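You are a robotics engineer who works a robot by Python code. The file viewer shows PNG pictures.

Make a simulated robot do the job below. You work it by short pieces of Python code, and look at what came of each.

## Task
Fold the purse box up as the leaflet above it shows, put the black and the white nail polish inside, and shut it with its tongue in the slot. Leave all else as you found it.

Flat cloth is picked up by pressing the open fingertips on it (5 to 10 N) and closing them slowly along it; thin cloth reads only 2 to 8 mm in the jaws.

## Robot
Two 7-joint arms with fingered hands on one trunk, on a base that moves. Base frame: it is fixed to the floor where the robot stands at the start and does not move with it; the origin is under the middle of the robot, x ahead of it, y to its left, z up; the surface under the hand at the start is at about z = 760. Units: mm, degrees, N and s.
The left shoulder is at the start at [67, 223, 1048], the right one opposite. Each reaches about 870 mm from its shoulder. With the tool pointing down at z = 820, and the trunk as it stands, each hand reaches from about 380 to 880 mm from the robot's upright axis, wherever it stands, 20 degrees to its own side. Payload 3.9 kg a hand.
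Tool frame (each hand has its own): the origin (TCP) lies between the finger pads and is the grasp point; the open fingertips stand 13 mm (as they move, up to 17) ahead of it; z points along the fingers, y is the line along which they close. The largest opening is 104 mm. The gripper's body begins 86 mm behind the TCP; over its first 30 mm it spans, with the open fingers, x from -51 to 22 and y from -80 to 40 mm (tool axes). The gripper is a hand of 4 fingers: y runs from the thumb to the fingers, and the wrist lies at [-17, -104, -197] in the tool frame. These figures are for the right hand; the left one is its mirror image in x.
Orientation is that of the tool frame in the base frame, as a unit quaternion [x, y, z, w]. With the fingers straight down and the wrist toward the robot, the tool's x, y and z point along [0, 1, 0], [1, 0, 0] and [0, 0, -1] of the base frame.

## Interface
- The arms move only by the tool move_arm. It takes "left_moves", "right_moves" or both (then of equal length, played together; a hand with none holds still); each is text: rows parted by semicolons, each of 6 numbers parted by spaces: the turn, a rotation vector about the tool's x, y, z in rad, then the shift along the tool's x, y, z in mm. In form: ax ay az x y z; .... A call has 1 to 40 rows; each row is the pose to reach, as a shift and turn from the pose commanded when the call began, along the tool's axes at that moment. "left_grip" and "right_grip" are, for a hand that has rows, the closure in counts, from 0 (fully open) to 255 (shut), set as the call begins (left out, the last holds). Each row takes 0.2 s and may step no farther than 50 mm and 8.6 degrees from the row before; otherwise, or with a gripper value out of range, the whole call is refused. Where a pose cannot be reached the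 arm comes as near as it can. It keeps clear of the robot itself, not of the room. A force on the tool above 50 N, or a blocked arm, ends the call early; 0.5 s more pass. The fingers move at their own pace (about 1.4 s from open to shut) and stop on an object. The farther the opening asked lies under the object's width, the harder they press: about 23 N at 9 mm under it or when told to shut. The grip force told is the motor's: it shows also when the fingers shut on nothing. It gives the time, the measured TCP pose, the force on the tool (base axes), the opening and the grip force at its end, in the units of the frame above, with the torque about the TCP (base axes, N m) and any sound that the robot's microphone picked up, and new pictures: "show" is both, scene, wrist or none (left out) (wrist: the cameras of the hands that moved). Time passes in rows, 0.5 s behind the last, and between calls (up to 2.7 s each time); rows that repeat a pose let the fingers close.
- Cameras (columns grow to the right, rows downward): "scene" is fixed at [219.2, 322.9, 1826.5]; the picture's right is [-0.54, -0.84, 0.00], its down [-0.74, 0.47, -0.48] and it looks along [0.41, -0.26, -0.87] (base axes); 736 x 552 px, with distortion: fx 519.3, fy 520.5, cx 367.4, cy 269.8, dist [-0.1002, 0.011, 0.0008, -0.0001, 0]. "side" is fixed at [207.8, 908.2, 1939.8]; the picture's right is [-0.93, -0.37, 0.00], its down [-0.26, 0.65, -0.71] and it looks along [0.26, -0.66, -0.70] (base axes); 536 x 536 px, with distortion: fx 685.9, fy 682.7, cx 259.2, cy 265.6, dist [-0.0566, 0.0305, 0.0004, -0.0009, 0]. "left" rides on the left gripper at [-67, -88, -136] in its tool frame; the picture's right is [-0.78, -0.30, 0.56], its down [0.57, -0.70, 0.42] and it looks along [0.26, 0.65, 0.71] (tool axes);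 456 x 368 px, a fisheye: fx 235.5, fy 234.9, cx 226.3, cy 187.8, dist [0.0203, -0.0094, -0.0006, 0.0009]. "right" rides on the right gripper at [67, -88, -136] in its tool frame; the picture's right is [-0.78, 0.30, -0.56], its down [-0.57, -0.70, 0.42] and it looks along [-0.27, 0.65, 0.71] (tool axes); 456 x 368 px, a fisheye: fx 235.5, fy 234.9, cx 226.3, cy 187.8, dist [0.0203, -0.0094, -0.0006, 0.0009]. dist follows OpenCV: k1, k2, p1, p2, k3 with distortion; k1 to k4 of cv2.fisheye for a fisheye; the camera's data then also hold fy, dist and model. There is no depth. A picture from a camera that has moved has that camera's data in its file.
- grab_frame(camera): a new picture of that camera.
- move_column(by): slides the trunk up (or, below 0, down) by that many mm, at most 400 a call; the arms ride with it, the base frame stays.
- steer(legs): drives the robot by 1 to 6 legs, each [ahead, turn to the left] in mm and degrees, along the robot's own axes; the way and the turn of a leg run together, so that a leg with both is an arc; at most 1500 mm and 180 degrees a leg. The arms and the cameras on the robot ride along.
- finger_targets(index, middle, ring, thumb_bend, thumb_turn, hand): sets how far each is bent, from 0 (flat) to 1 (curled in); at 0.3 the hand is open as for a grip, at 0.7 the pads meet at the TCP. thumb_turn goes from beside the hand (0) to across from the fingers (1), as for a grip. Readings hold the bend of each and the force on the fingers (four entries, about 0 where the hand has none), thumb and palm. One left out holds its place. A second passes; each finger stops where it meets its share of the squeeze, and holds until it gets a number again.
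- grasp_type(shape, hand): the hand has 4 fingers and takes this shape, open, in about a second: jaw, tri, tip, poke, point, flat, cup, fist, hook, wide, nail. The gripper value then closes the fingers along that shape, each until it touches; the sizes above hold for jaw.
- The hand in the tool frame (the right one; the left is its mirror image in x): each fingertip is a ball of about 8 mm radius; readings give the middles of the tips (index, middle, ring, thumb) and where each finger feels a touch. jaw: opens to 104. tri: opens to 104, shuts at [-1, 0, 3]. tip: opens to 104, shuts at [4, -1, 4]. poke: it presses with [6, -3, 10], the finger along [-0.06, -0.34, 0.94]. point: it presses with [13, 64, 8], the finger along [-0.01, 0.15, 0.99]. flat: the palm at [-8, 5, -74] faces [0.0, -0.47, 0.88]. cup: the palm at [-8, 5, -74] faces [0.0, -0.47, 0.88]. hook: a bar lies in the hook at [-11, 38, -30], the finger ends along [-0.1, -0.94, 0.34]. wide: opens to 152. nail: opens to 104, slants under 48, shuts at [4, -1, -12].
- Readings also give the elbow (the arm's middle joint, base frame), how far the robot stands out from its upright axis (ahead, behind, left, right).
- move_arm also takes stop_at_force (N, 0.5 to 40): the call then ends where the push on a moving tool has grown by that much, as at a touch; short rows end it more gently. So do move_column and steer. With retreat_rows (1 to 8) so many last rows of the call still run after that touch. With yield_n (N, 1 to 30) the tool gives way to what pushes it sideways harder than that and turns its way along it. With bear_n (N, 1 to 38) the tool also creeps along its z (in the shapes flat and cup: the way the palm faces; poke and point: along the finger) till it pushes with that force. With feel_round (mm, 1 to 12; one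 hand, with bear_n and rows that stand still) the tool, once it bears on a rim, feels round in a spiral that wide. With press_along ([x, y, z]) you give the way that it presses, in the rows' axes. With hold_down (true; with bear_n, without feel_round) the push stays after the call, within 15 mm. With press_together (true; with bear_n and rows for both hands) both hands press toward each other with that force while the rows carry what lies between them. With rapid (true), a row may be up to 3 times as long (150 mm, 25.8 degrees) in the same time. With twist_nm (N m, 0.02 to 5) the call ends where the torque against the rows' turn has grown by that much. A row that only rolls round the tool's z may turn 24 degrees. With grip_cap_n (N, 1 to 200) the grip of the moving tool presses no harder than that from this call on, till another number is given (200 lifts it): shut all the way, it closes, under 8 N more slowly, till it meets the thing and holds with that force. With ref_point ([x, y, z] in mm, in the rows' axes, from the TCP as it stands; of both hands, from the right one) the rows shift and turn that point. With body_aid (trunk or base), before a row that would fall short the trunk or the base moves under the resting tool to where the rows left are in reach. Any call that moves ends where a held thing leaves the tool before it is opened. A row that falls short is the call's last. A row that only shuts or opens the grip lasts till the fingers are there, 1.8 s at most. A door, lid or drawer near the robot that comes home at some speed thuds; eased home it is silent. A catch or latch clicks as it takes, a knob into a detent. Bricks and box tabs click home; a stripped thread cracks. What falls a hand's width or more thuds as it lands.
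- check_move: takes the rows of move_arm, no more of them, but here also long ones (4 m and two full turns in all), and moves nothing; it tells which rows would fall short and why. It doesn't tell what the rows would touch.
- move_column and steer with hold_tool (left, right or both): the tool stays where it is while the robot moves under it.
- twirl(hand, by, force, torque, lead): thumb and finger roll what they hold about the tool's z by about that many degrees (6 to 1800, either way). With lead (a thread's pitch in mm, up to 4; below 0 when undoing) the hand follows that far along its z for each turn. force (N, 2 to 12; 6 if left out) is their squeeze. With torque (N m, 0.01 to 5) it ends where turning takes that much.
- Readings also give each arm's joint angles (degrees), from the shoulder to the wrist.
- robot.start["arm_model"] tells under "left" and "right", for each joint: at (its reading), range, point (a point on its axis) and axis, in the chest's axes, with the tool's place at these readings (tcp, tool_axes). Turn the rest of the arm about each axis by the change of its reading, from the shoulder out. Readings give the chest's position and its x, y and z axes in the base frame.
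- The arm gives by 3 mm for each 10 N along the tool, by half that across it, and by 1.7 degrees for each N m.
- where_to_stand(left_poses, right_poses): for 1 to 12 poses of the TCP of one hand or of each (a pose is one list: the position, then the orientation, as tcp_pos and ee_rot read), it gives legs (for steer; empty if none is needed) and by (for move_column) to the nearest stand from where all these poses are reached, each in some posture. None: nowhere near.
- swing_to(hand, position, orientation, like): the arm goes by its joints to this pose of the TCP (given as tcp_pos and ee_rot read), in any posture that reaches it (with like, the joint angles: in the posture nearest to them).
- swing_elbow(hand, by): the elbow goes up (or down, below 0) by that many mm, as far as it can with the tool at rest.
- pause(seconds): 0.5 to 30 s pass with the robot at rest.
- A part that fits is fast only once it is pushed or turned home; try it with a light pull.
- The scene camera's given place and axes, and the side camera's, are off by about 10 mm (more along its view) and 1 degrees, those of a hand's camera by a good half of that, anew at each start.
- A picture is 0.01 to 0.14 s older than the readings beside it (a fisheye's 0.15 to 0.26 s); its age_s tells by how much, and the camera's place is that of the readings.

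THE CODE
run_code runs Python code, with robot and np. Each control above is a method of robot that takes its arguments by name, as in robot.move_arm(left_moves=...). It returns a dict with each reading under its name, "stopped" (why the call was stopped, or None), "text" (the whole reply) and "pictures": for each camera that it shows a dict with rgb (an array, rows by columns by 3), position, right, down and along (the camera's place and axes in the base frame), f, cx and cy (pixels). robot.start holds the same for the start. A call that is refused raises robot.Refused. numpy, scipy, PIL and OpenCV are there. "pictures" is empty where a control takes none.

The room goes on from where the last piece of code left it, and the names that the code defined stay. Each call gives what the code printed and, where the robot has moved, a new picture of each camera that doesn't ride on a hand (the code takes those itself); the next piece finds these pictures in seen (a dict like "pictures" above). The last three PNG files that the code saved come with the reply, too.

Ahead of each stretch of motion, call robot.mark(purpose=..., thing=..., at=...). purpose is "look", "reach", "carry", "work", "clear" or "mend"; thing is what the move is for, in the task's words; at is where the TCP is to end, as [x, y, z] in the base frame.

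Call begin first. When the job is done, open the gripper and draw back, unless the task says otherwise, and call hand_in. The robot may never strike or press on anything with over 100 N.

Request:
begin()

```text
The code runs in /workdir/runs/start0.
time_s: 0.0
left_tcp_pos: [424.7, 434.1, 905.3]
left_ee_rot: [0.707, 0.707, 0.0, 0.001]
left_wrist_force: [-0.2, 0.4, -0.5]
left_ft_torque: [-0.05, -0.01, 0.01]
left_grip_width: 103.8
left_gripper_force: 0.0
left_shape: jaw
left_bend: [0.3, 0.3, 0.3, 0.3, 0.98]
left_finger forces: [0.0, 0.1, 0.0, 0.0, 0.0, 0.0]
left_fingertips: [[-11.5, 59.8, 3.7], [11.4, 60.1, 3.8], [34.6, 60.0, 0.6], [0.2, -60.1, 0.9]]
left_joint angles: [-9.6, 49.8, 34.9, 135.8, 60.3, -96.3, 15.1]
left_elbow: [52.2, 457.3, 872.2]
right_tcp_pos: [463.6, -13.8, 931.2]
right_ee_rot: [0.707, 0.707, 0.0, 0.0]
right_wrist_force: [0.7, -0.6, -0.8]
right_ft_torque: [0.0, 0.02, 0.0]
right_grip_width: 103.4
right_gripper_force: 0.1
right_shape: jaw
right_bend: [0.3, 0.3, 0.3, 0.3, 0.98]
right_finger forces: [0.0, 0.0, 0.0, 0.0, 0.1, 0.0]
right_fingertips: [[12.7, 59.1, 3.3], [-10.7, 59.9, 3.9], [-35.1, 58.8, 0.4], [0.8, -59.7, 1.7]]
right_joint angles: [79.9, 53.0, -54.1, 118.6, -117.2, 96.2, -103.5]
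right_elbow: [337.2, -366.7, 1083.7]
trunk travel left (down, up): [-500.0, 440.0]
robot x, y, heading: [-2.9, -0.6, -0.2]
stands out: [542.0, 235.0, 529.0, 437.0]
chest position: [0.6, 0.2, 1046.9]
chest axes: [[1.0, 0.0, -0.0001], [0.0, 1.0, -0.0001], [0.0001, 0.0001, 1.0]]
at 0 s; pictures: scene, side
```

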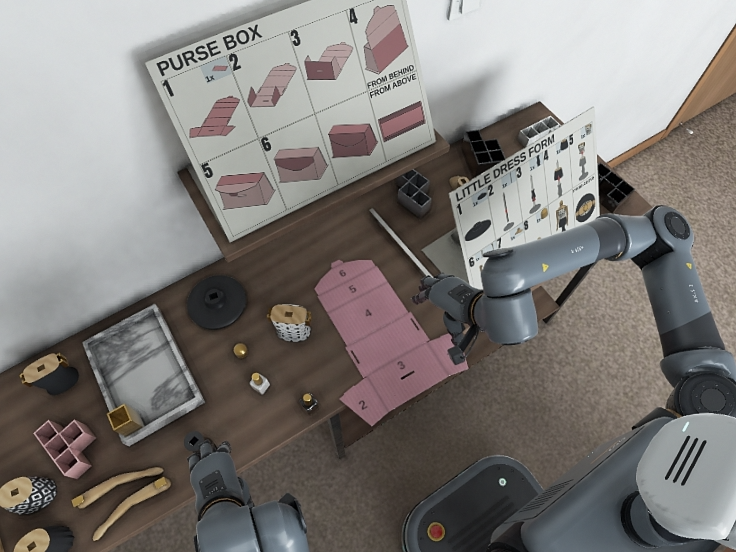

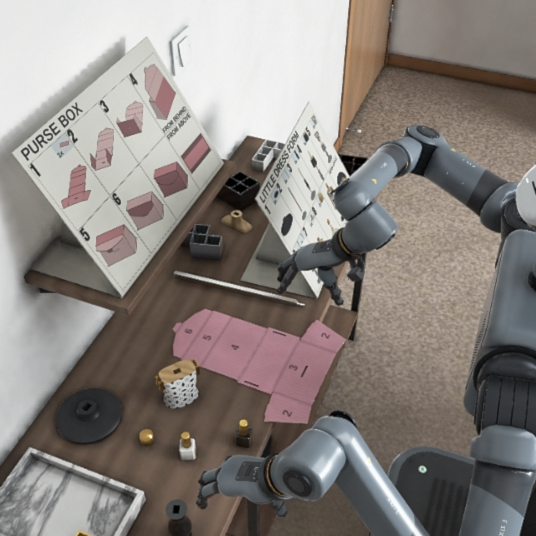

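```python
import numpy as np, cv2
from PIL import Image
print(robot.start.keys())
print({k:(v if k!='pictures' else list(v.keys())) for k,v in robot.start.items() if k not in('text',)})
def grab(c):
    r=robot.grab_frame(camera=c)
    return r['pictures'][c]
S=grab('scene'); D=grab('side')
print({k:v for k,v in S.items() if k!='rgb'})
def crop(p,box,s,name):
    im=Image.fromarray(p['rgb'] if isinstance(p,dict) else p).crop(box)
    im=im.resize((int(im.width*s),int(im.height*s)),Image.LANCZOS); im.save(name)
crop(S,(140,0,450,250),4.5,'a.png')
crop(S,(230,230,490,440),5,'b.png')
crop(D,(0,30,240,310),4.5,'c.png')
```

```text
dict_keys(['stopped', 'text', 'time_s', 'left_tcp_pos', 'left_ee_rot', 'left_wrist_force', 'left_ft_torque', 'left_grip_width', 'left_gripper_force', 'left_shape', 'left_bend', 'left_finger forces', 'left_fingertips', 'left_joint angles', 'left_elbow', 'right_tcp_pos', 'right_ee_rot', 'right_wrist_force', 'right_ft_torque', 'right_grip_width', 'right_gripper_force', 'right_shape', 'right_bend', 'right_finger forces', 'right_fingertips', 'right_joint angles', 'right_elbow', 'trunk travel left (down, up)', 'robot x, y, heading', 'stands out', 'chest position', 'chest axes', 'pictures', 'arm_model'])
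{'stopped': None, 'time_s': 0.0, 'left_tcp_pos': [424.7, 434.1, 905.3], 'left_ee_rot': [0.707, 0.707, 0.0, 0.001], 'left_wrist_force': [-0.2, 0.4, -0.5], 'left_ft_torque': [-0.05, -0.01, 0.01], 'left_grip_width': 103.8, 'left_gripper_force': 0.0, 'left_shape': 'jaw', 'left_bend': [0.3, 0.3, 0.3, 0.3, 0.98], 'left_finger forces': [0.0, 0.1, 0.0, 0.0, 0.0, 0.0], 'left_fingertips': [[-11.5, 59.8, 3.7], [11.4, 60.1, 3.8], [34.6, 60.0, 0.6], [0.2, -60.1, 0.9]], 'left_joint angles': [-9.6, 49.8, 34.9, 135.8, 60.3, -96.3, 15.1], 'left_elbow': [52.2, 457.3, 872.2], 'right_tcp_pos': [463.6, -13.8, 931.2], 'right_ee_rot': [0.707, 0.707, 0.0, 0.0], 'right_wrist_force': [0.7, -0.6, -0.8], 'right_ft_torque': [0.0, 0.02, 0.0], 'right_grip_width': 103.4, 'right_gripper_force': 0.1, 'right_shape': 'jaw', 'right_bend': [0.3, 0.3, 0.3, 0.3, 0.98], 'right_finger forces': [0.0, 0.0, 0.0, 0.0, 0.1, 0.0], 'right_fingertips': [[12.7, 59.1, 3.3], [-10.7, 59.9, 3.9], [-35.1, 58.8, 0.4], [0.8, -59.7, 1.7]], 'right_joint angles': [79.9, 53.0, -54.1, 118.6, -117.2, 96.2, -103.5], 'right_elbow': [337.2, -366.7, 1083.7], 'trunk travel left (down, up)': [-500.0, 440.0], 'robot x, y, heading': [-2.9, -0.6, -0.2], 'stands out': [542.0, 235.0, 529.0, 437.0], 'chest position': [0.6, 0.2, 1046.9], 'chest axes': [[1.0, 0.0, -0.0001], [0.0, 1.0, -0.0001], [0.0001, 0.0001, 1.0]], 'pictures': ['scene', 'right', 'left', 'side'], 'arm_model': {'left': {'at': [-9.59, 49.8, 34.89, 135.77, 60.32, -96.3, 15.07], 'range': [[-66.0, 170.0], [-23.0, 147.0], [-147.0, 147.0], [2.0, 144.0], [-164.0, 164.0], [-115.0, 115.0], [-172.0, 172.0]], 'point': [[69.9, 153.4, 0.1], [66.4, 222.9, 0.4], [54.3, 288.8, -54.6], [51.5, 455.0, -174.0], [143.4, 451.4, -108.1], [318.5, 450.9, 55.7], [351.6, 450.9, 11.8]], 'axis': [[0.0, -0.9553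, -0.2956], [0.9861, 0.0492, -0.1589], [0.1402, -0.7604, 0.6341], [0.4905, -0.503, -0.7116], [-0.7004, 0.2584, -0.6654], [-0.2076, -0.9656, -0.1565], [-0.6019, 0.0, 0.7986]], 'slides': [False, False, False, False, False, False, False], 'tcp': [422.9, 434.1, -140.8], 'tool_axes': [[0.0, 1.0, 0.0], [1.0, 0.0, 0.0001], [0.0001, 0.0, -1.0]]}, 'right': {'at': [79.85, 53.01, -54.13, 118.56, -117.22, 96.24, -103.48], 'range': [[-66.0, 170.0], [-23.0, 147.0], [-147.0, 147.0], [2.0, 144.0], [-164.0, 164.0], [-115.0, 115.0], [-172.0, 172.0]], 'point': [[69.9, -153.7, 0.1], [90.1, -218.2, 16.2], [159.3, -270.3, 19.4], [337.9, -369.0, 35.1], [379.9, -268.3, 64.6], [359.7, -29.9, 81.0], [392.8, -29.9, 37.0]], 'axis': [[0.0, -0.9554, 0.2954], [-0.176, -0.2908, -0.9405], [0.7982, -0.6013, 0.0365], [-0.195, -0.2005, 0.9601], [0.1192, 0.9668, 0.226], [-0.7765, 0.2326, -0.5856], [0.6021, 0.0, -0.7984]], 'slides': [False, False, False, False, False, False, False], 'tcp': [464.2, -13.1, -115.6], 'tool_axes': [[-0.0004, 1.0, -0.0002], [1.0, 0.0004, 0.0003], [0.0003, -0.0002, -1.0]]}}}
{'position': array([ 219.2,  322.9, 1826.5]), 'right': array([-0.5368, -0.8437,  0.    ]), 'down': array([-0.7378,  0.4694, -0.485 ]), 'along': array([ 0.4092, -0.2603, -0.8745]), 'f': 519.3, 'cx': 367.4, 'cy': 269.8, 'fy': 520.5, 'dist': array([-1.002e-01,  1.100e-02,  8.000e-04, -1.000e-04,  0.000e+00]), 'model': 'radial', 'age_s': 0.131}
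at 0 s; pictures: a.png, b.png, c.png
```

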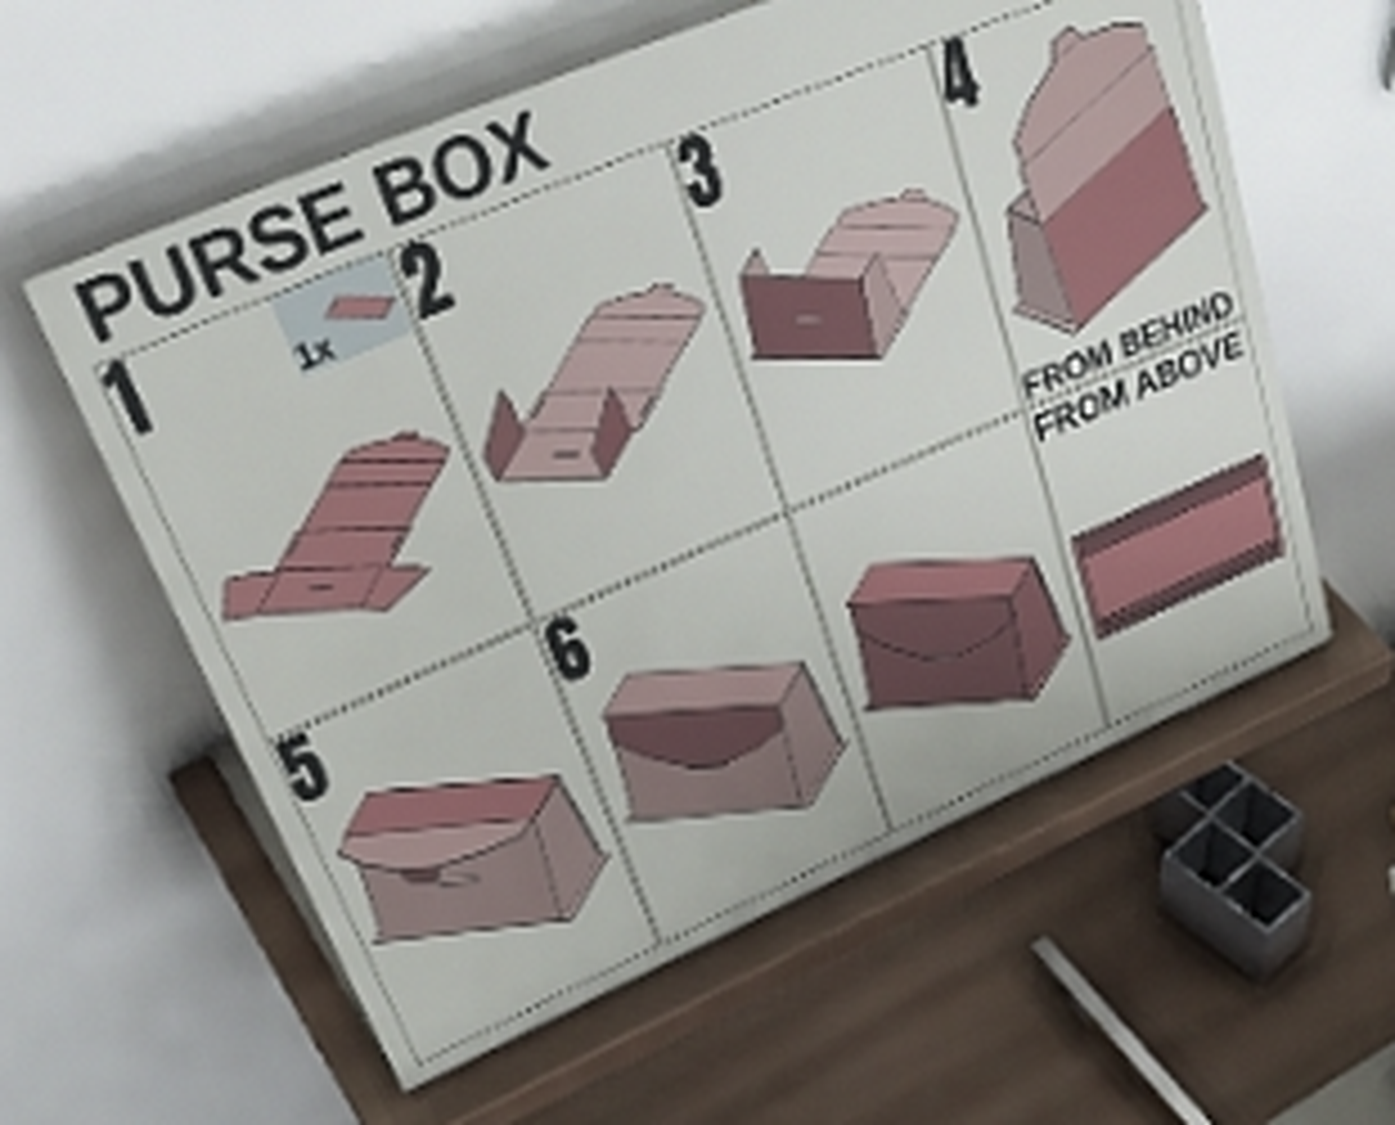

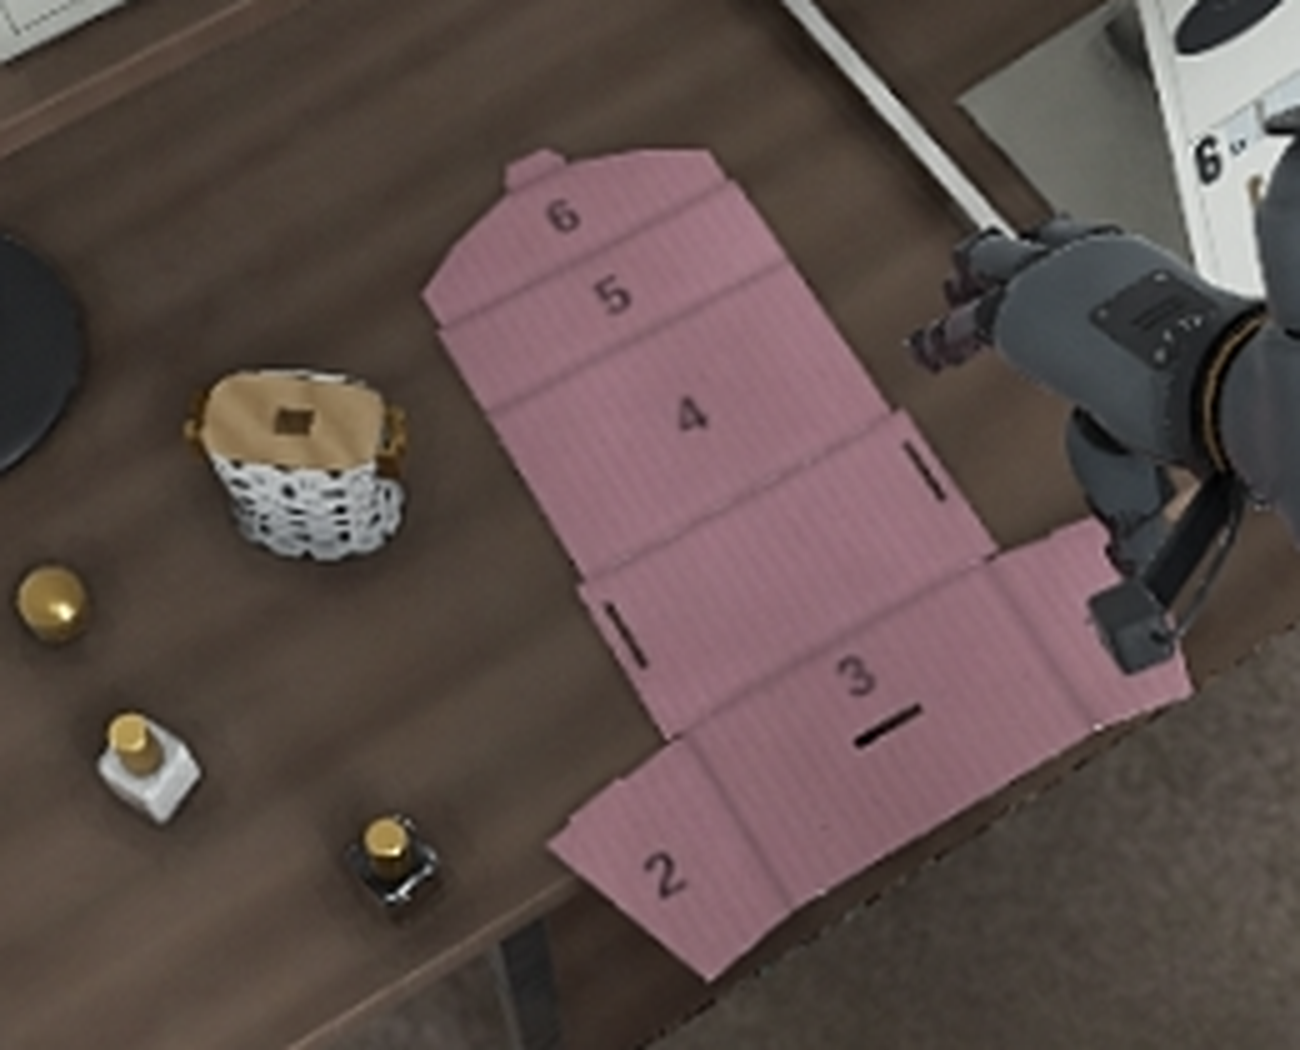

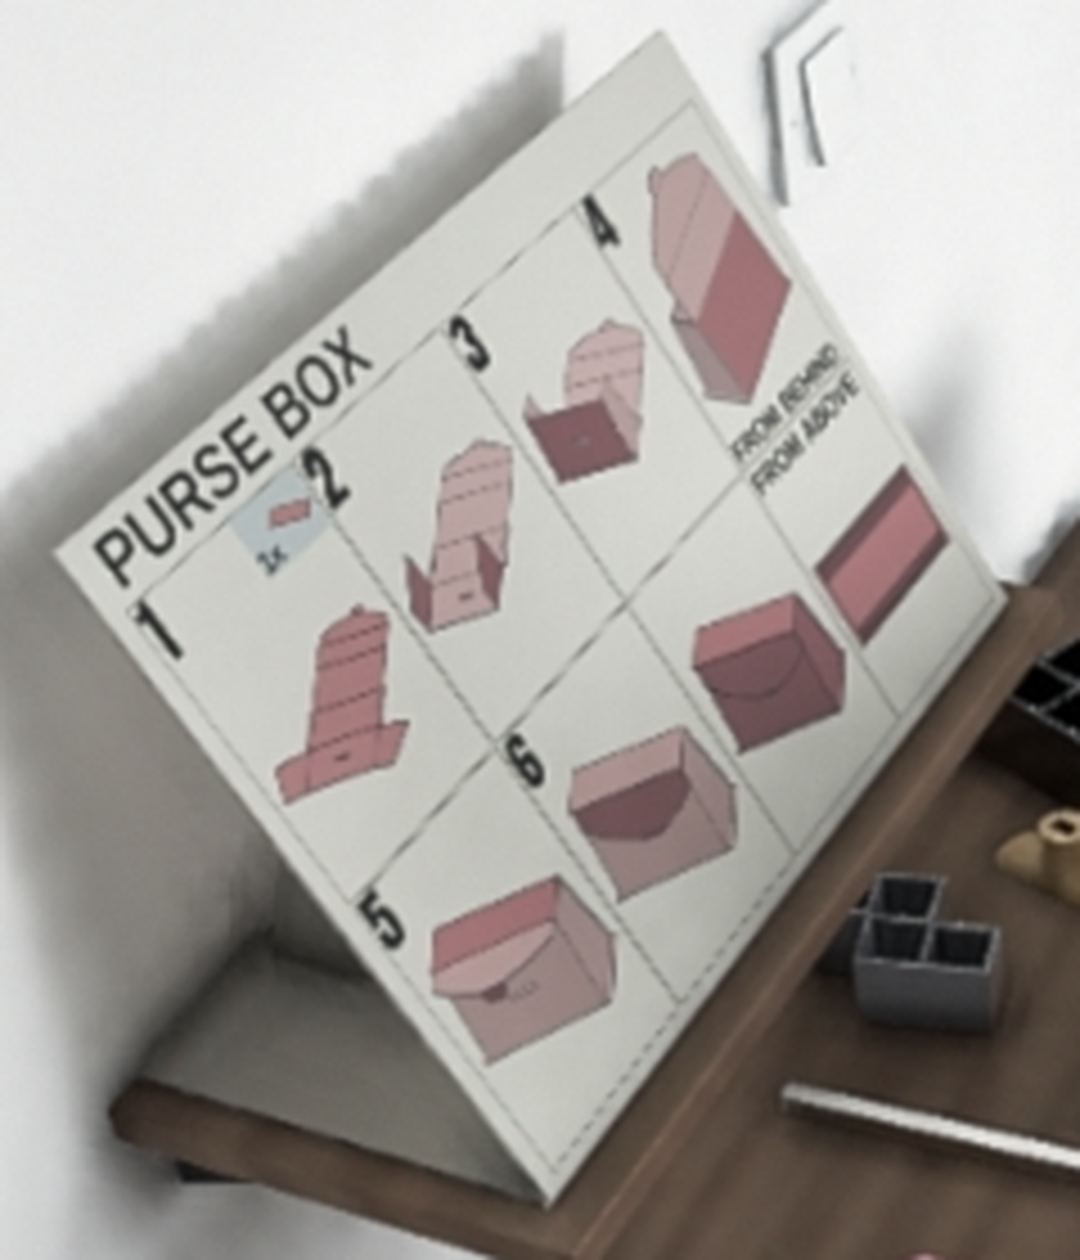

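```python
def avg(c,n=8):
    ps=[grab(c) for _ in range(n)]
    p=dict(ps[-1]); p['rgb']=np.clip(np.mean([q['rgb'].astype(float) for q in ps],0)+.5,0,255).astype(np.uint8)
    return p
S=avg('scene');D=avg('side');L=avg('left');R=avg('right')
S0,D0,L0,R0=S,D,L,R
crop(D,(140,270,380,480),5.5,'a.png')
crop(L,(0,0,456,368),2.8,'b.png')
crop(R,(0,0,456,368),2.8,'c.png')
for p in (D,L,R): print({k:v for k,v in p.items() if k!='rgb'})
print(robot.grab_frame(camera='side')['text'])
```

```text
{'position': array([ 207.8,  908.2, 1939.8]), 'right': array([-0.9296, -0.3687,  0.    ]), 'down': array([-0.2579,  0.6503, -0.7146]), 'along': array([ 0.2635, -0.6643, -0.6995]), 'f': 685.9, 'cx': 259.2, 'cy': 265.6, 'fy': 682.7, 'dist': array([-0.0566,  0.0305,  0.0004, -0.0009,  0.    ]), 'model': 'radial', 'age_s': 0.125}
{'position': array([ 334.1,  366.4, 1043.5]), 'right': array([-0.2956, -0.7766, -0.5563]), 'down': array([-0.7016,  0.5717, -0.4253]), 'along': array([ 0.6483,  0.2646, -0.7139]), 'f': 235.5, 'cx': 226.3, 'cy': 187.8, 'fy': 234.9, 'dist': array([ 0.0203, -0.0094, -0.0006,  0.0009]), 'model': 'fisheye', 'age_s': 0.22}
{'position': array([ 375.5,   54.9, 1066.8]), 'right': array([ 0.2964, -0.7767,  0.5559]), 'down': array([-0.701 , -0.5722, -0.4257]), 'along': array([ 0.6487, -0.2635, -0.714 ]), 'f': 235.5, 'cx': 226.3, 'cy': 187.8, 'fy': 234.9, 'dist': array([ 0.0203, -0.0094, -0.0006,  0.0009]), 'model': 'fisheye', 'age_s': 0.234}
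taken
at 0 s; pictures: a.png, b.png, c.png
```

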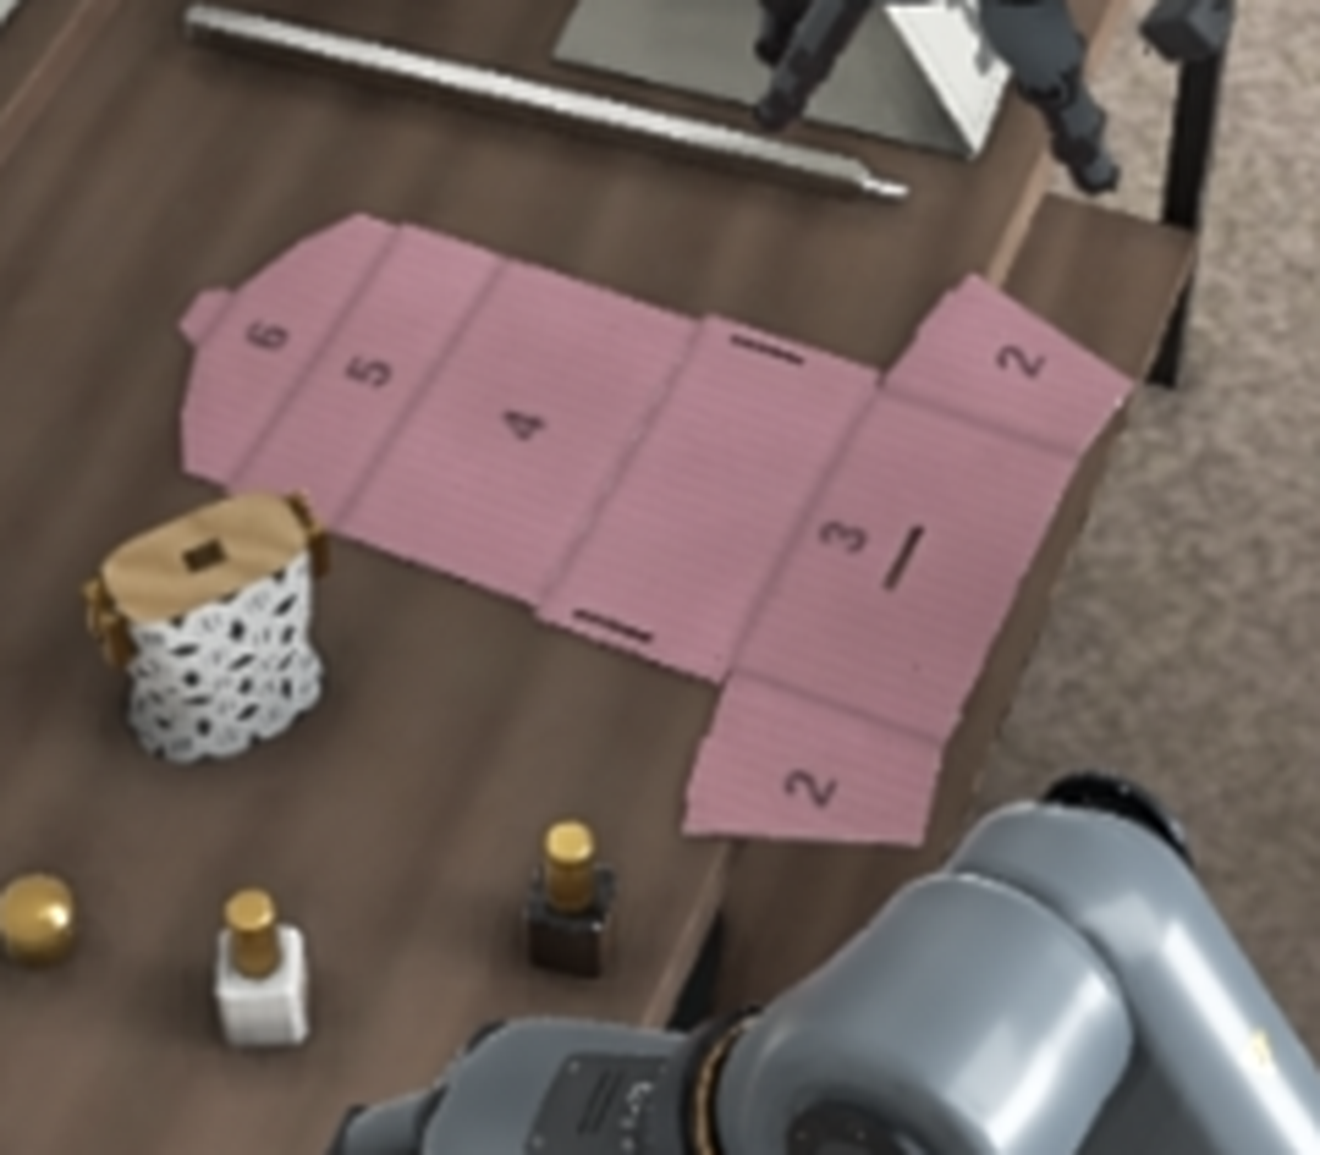

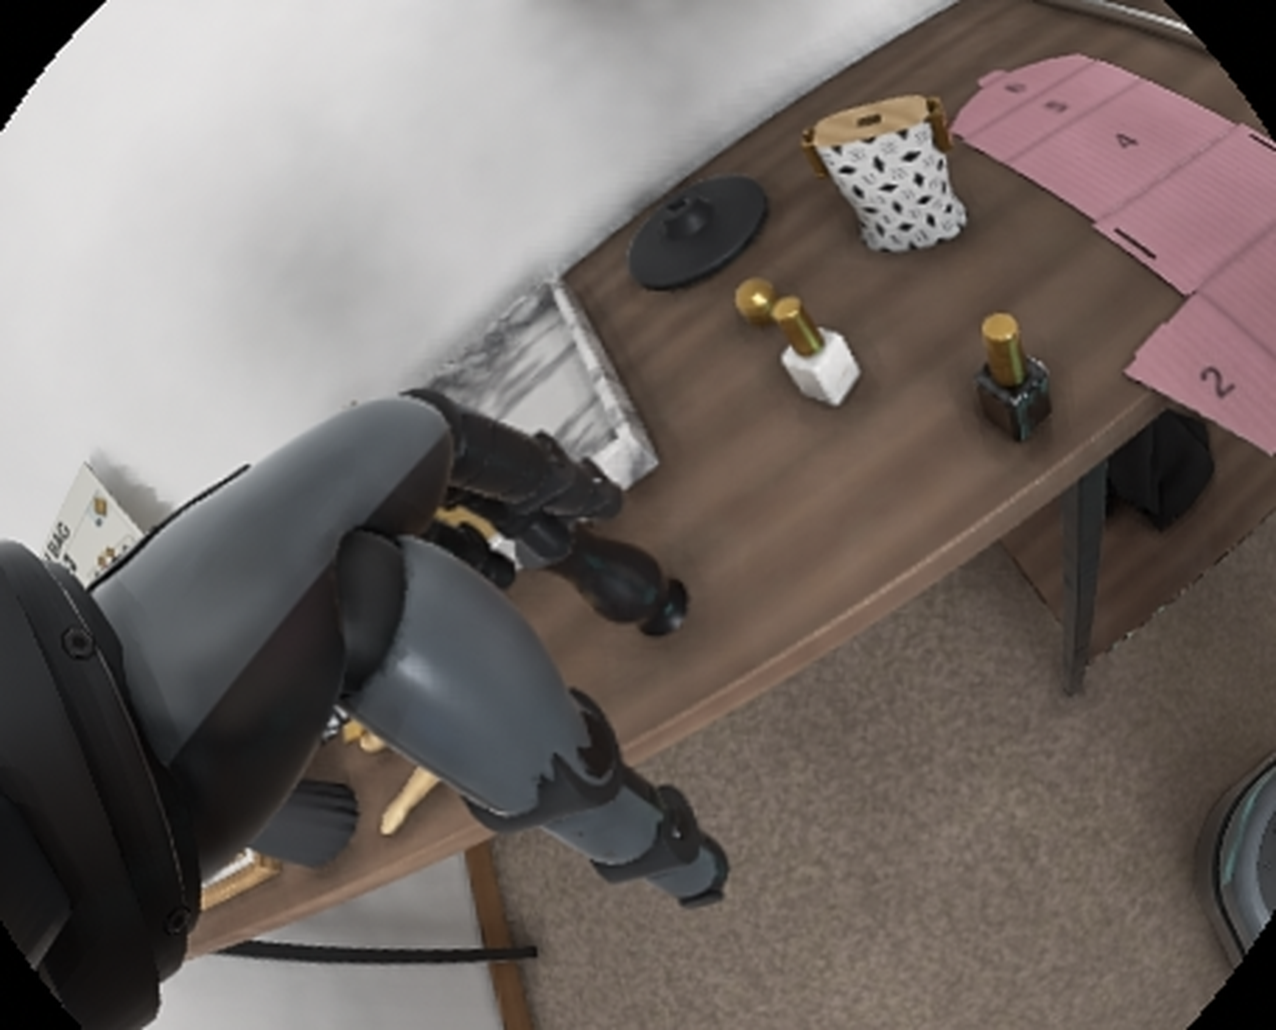

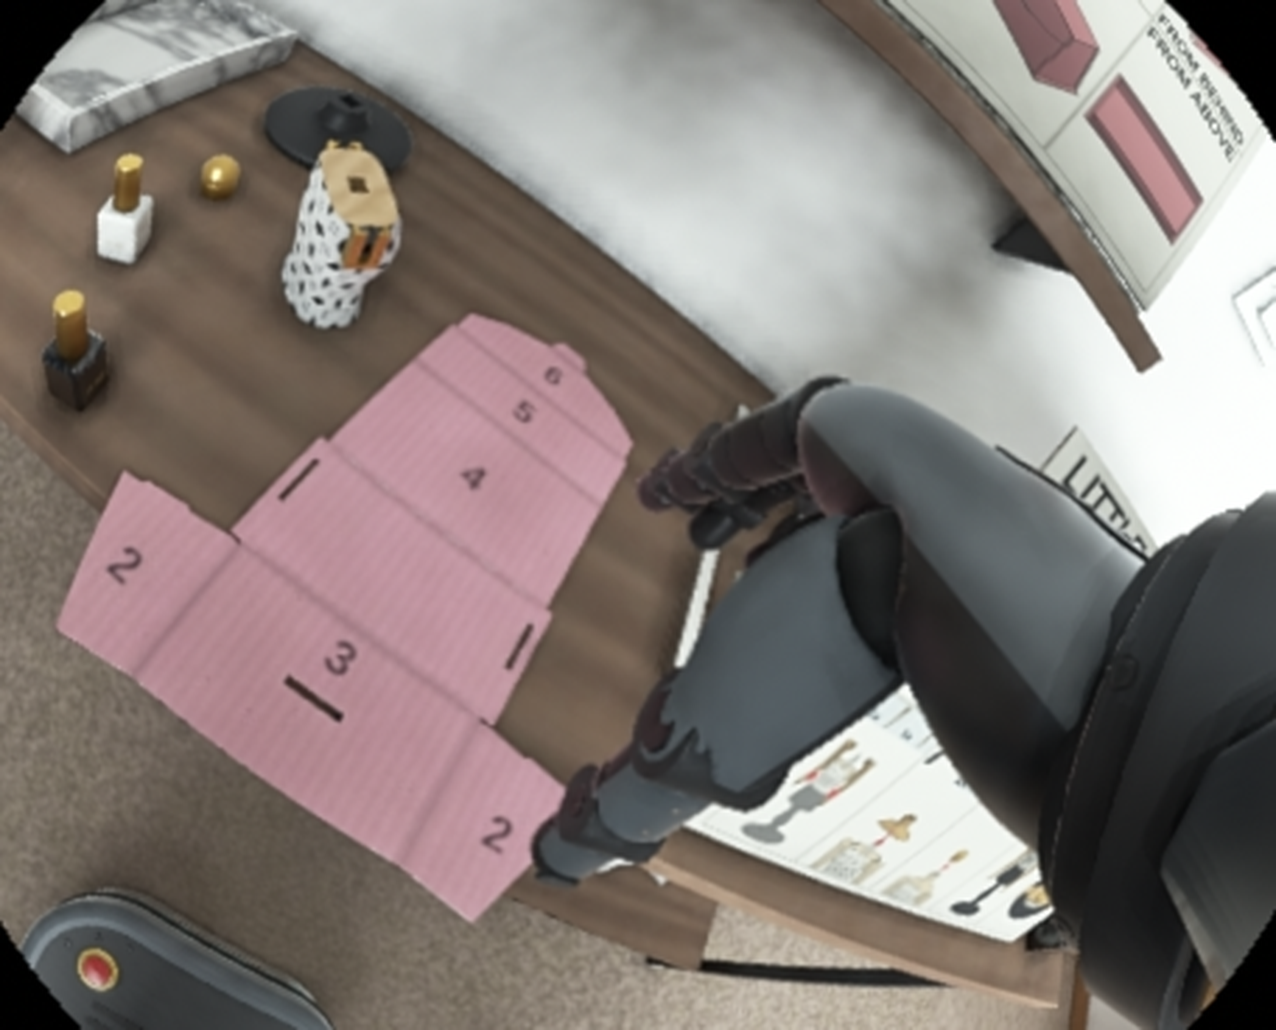

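```python
from scipy.spatial.transform import Rotation as Ro
from scipy.optimize import least_squares
np.set_printoptions(precision=2,suppress=True,linewidth=160)
def camR(p):
    M=np.array([p['right'],p['down'],p['along']],float)
    u,s,vt=np.linalg.svd(M); return u@vt
def proj(p,X):
    X=np.asarray(X,float); sh=X.shape[:-1]
    c=(X.reshape(-1,3)-p['position'])@camR(p).T
    d=p['dist']
    if p['model']=='fisheye':
        r=np.hypot(c[:,0],c[:,1]); th=np.arctan2(r,c[:,2])
        td=th*(1+d[0]*th**2+d[1]*th**4+d[2]*th**6+d[3]*th**8)
        x=c[:,0]/np.maximum(r,1e-9)*td; y=c[:,1]/np.maximum(r,1e-9)*td
    else:
        a=c[:,0]/c[:,2]; b=c[:,1]/c[:,2]; r2=a*a+b*b
        k=1+d[0]*r2+d[1]*r2**2+d[4]*r2**3
        x=a*k+2*d[2]*a*b+d[3]*(r2+2*a*a); y=b*k+d[2]*(r2+2*b*b)+2*d[3]*a*b
    return np.stack([x*p['f']+p['cx'],y*p['fy']+p['cy']],-1).reshape(*sh,2)
def ray(p,uv):
    uv=np.array(uv,float); K=np.array([[p['f'],0,p['cx']],[0,p['fy'],p['cy']],[0,0,1]])
    if p['model']=='fisheye':
        x=(uv[0]-p['cx'])/p['f'];y=(uv[1]-p['cy'])/p['fy'];td=np.hypot(x,y);d=p['dist'];th=td
        for _ in range(30): th=td/(1+d[0]*th**2+d[1]*th**4+d[2]*th**6+d[3]*th**8)
        v=np.array([x/td*np.sin(th),y/td*np.sin(th),np.cos(th)])
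    else:
        n=cv2.undistortPoints(uv.reshape(1,1,2),K,np.array(p['dist'],float)).ravel(); v=np.array([n[0],n[1],1]); v/=np.linalg.norm(v)
    return camR(p).T@v
def onz(p,uv,z):
    v=ray(p,uv); return p['position']+v*(z-p['position'][2])/v[2]
def tri(obs):
    A=np.zeros((3,3));b=np.zeros(3)
    for p,uv in obs:
        v=ray(p,uv);M=np.eye(3)-np.outer(v,v);A+=M;b+=M@p['position']
    X=np.linalg.solve(A,b)
    return X,[np.round(proj(p,X)-np.array(uv),1) for p,uv in obs]
def ortho(p,z,x0,x1,y0,y1,s=3,grid=50):
    # picture: up = +x, left = +y
    xs=x1-(np.arange(int((x1-x0)*s))+.5)/s; ys=y1-(np.arange(int((y1-y0)*s))+.5)/s
    X=np.stack(np.broadcast_arrays(xs[:,None],ys[None,:],z),-1)
    uv=proj(p,X).astype(np.float32)
    im=cv2.remap(p['rgb'],uv[...,0],uv[...,1],cv2.INTER_CUBIC)
    if grid:
        for x in range(int(np.ceil(x0/grid)*grid),int(x1),grid):
            r=int((x1-x)*s); cv2.line(im,(0,r),(12,r),(255,255,0),1); cv2.putText(im,str(x),(14,r+4),0,.45,(255,255,0),1)
            for y in range(int(np.ceil(y0/grid)*grid),int(y1),grid):
                c=int((y1-y)*s); cv2.drawMarker(im,(c,r),(0,255,255),cv2.MARKER_CROSS,7,1)
        for y in range(int(np.ceil(y0/grid)*grid),int(y1),grid):
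            c=int((y1-y)*s); cv2.putText(im,str(y),(c-12,14),0,.45,(255,255,0),1)
    return im
for n,p in zip('abc',(S,D,R)):
    Image.fromarray(ortho(p,762,300,800,-160,340,2.4)).save(n+'.png')
```

```text
at 0 s; pictures: a.png, b.png, c.png
```

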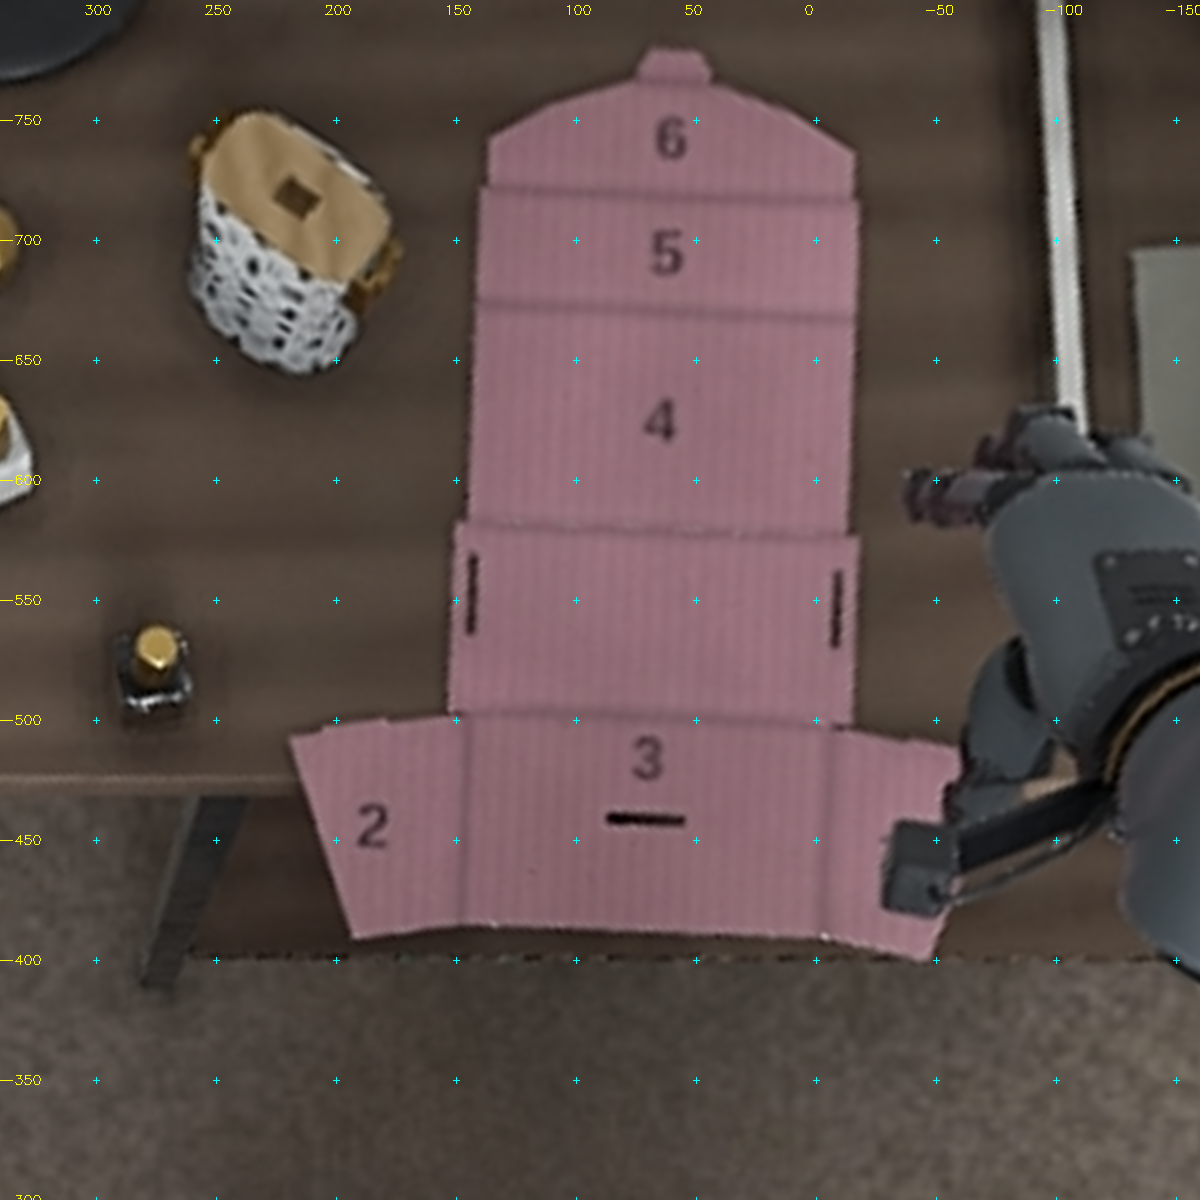

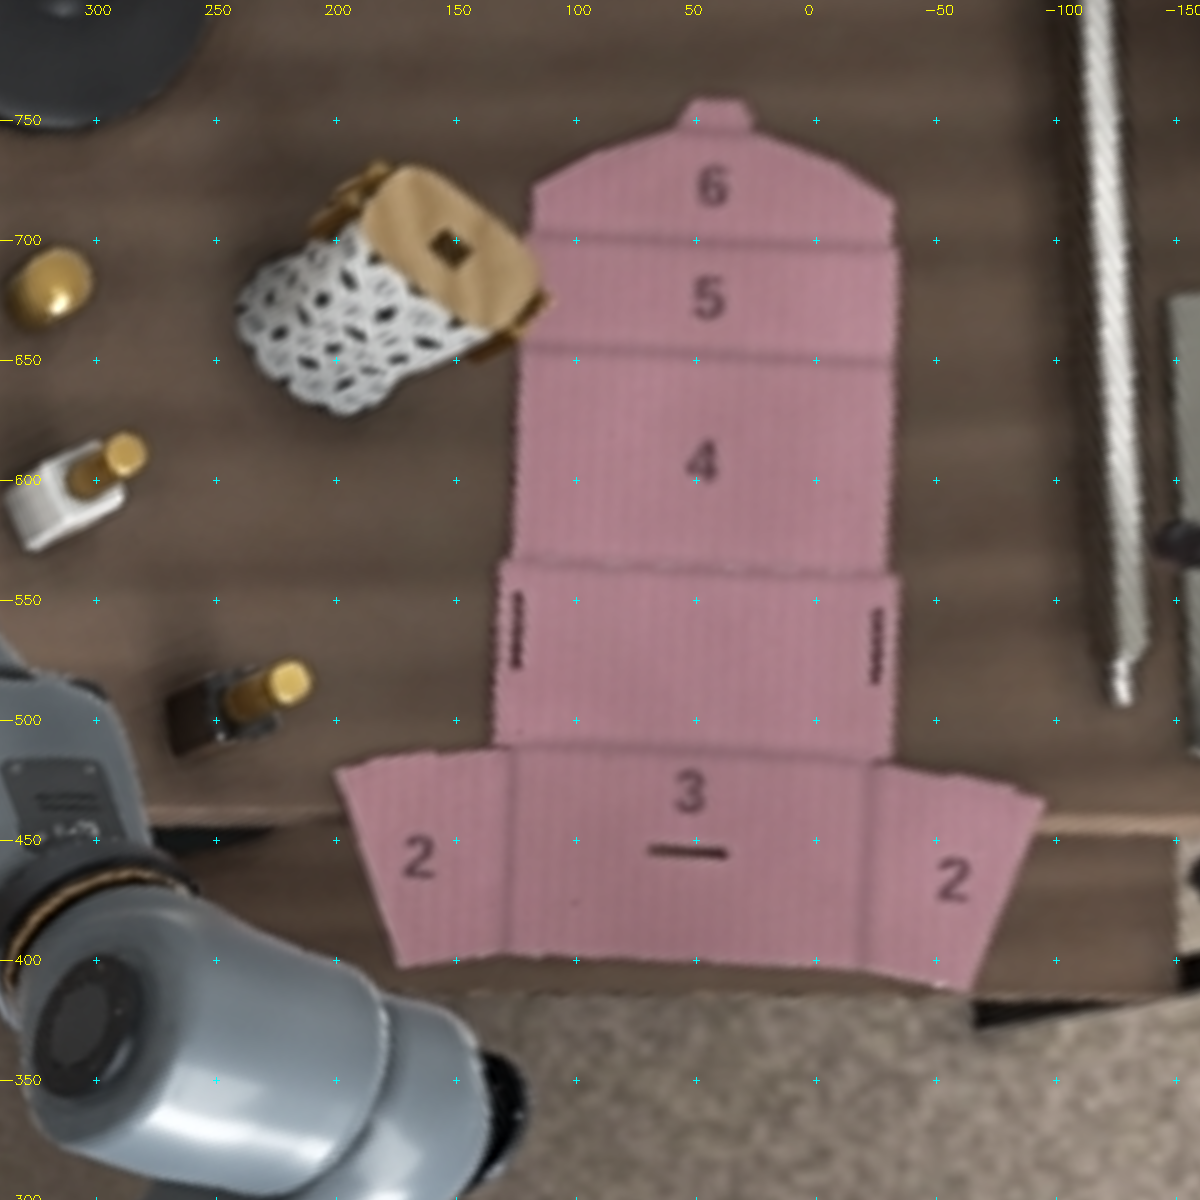

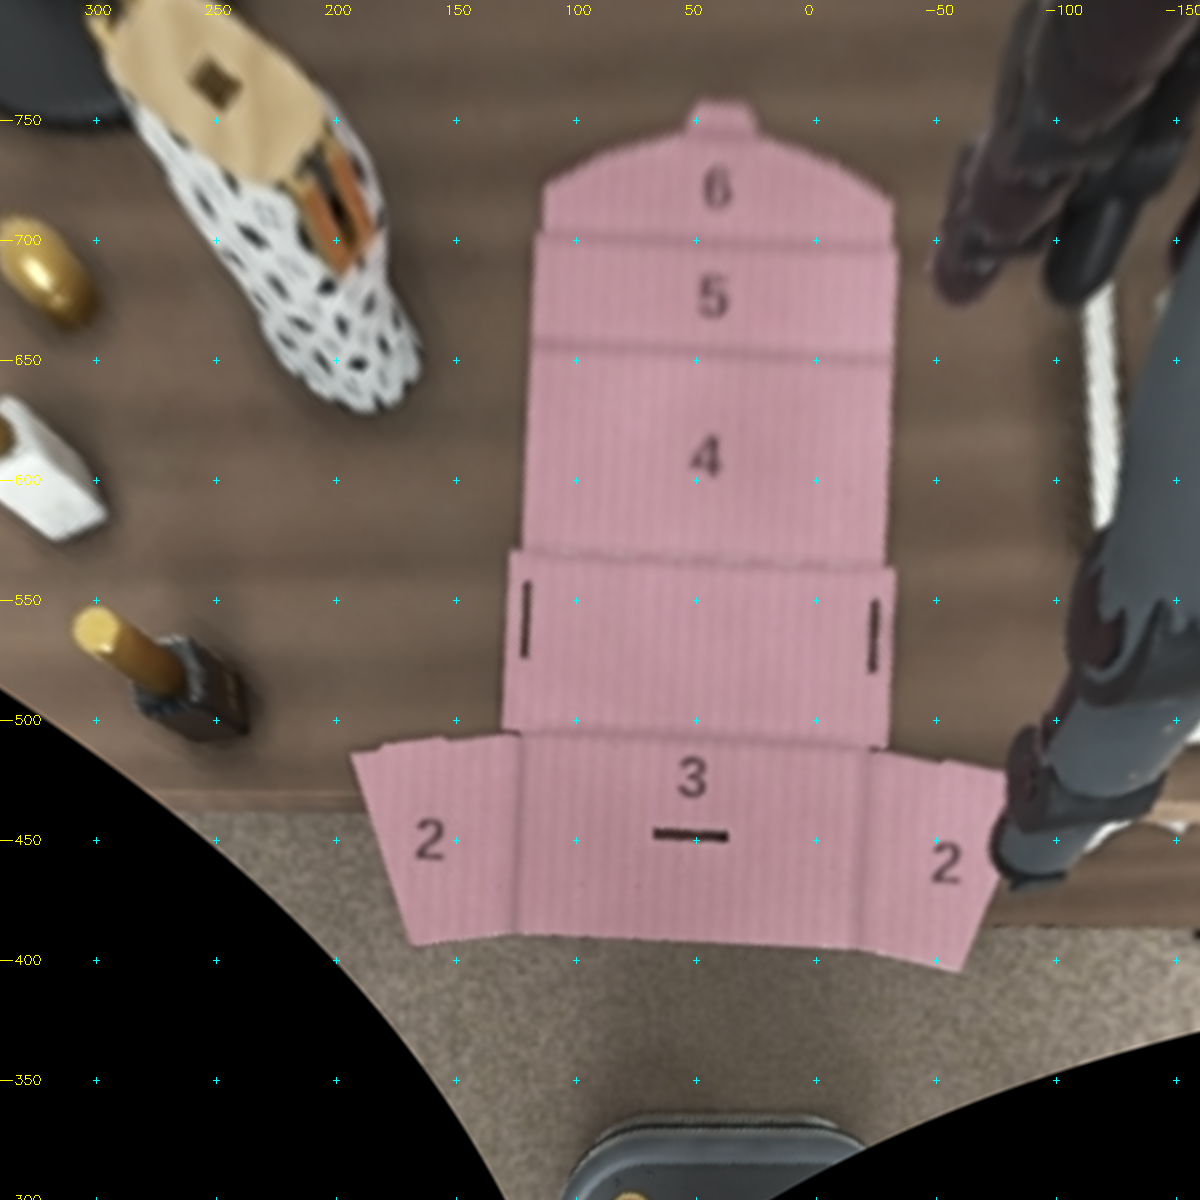

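```python
Image.fromarray(ortho(L,762,400,900,-60,440,2.4)).save('a.png')
crop(S,(0,230,370,552),3.6,'b.png')
crop(D,(0,230,400,536),3.4,'c.png')
```

```text
at 0 s; pictures: a.png, b.png, c.png
```

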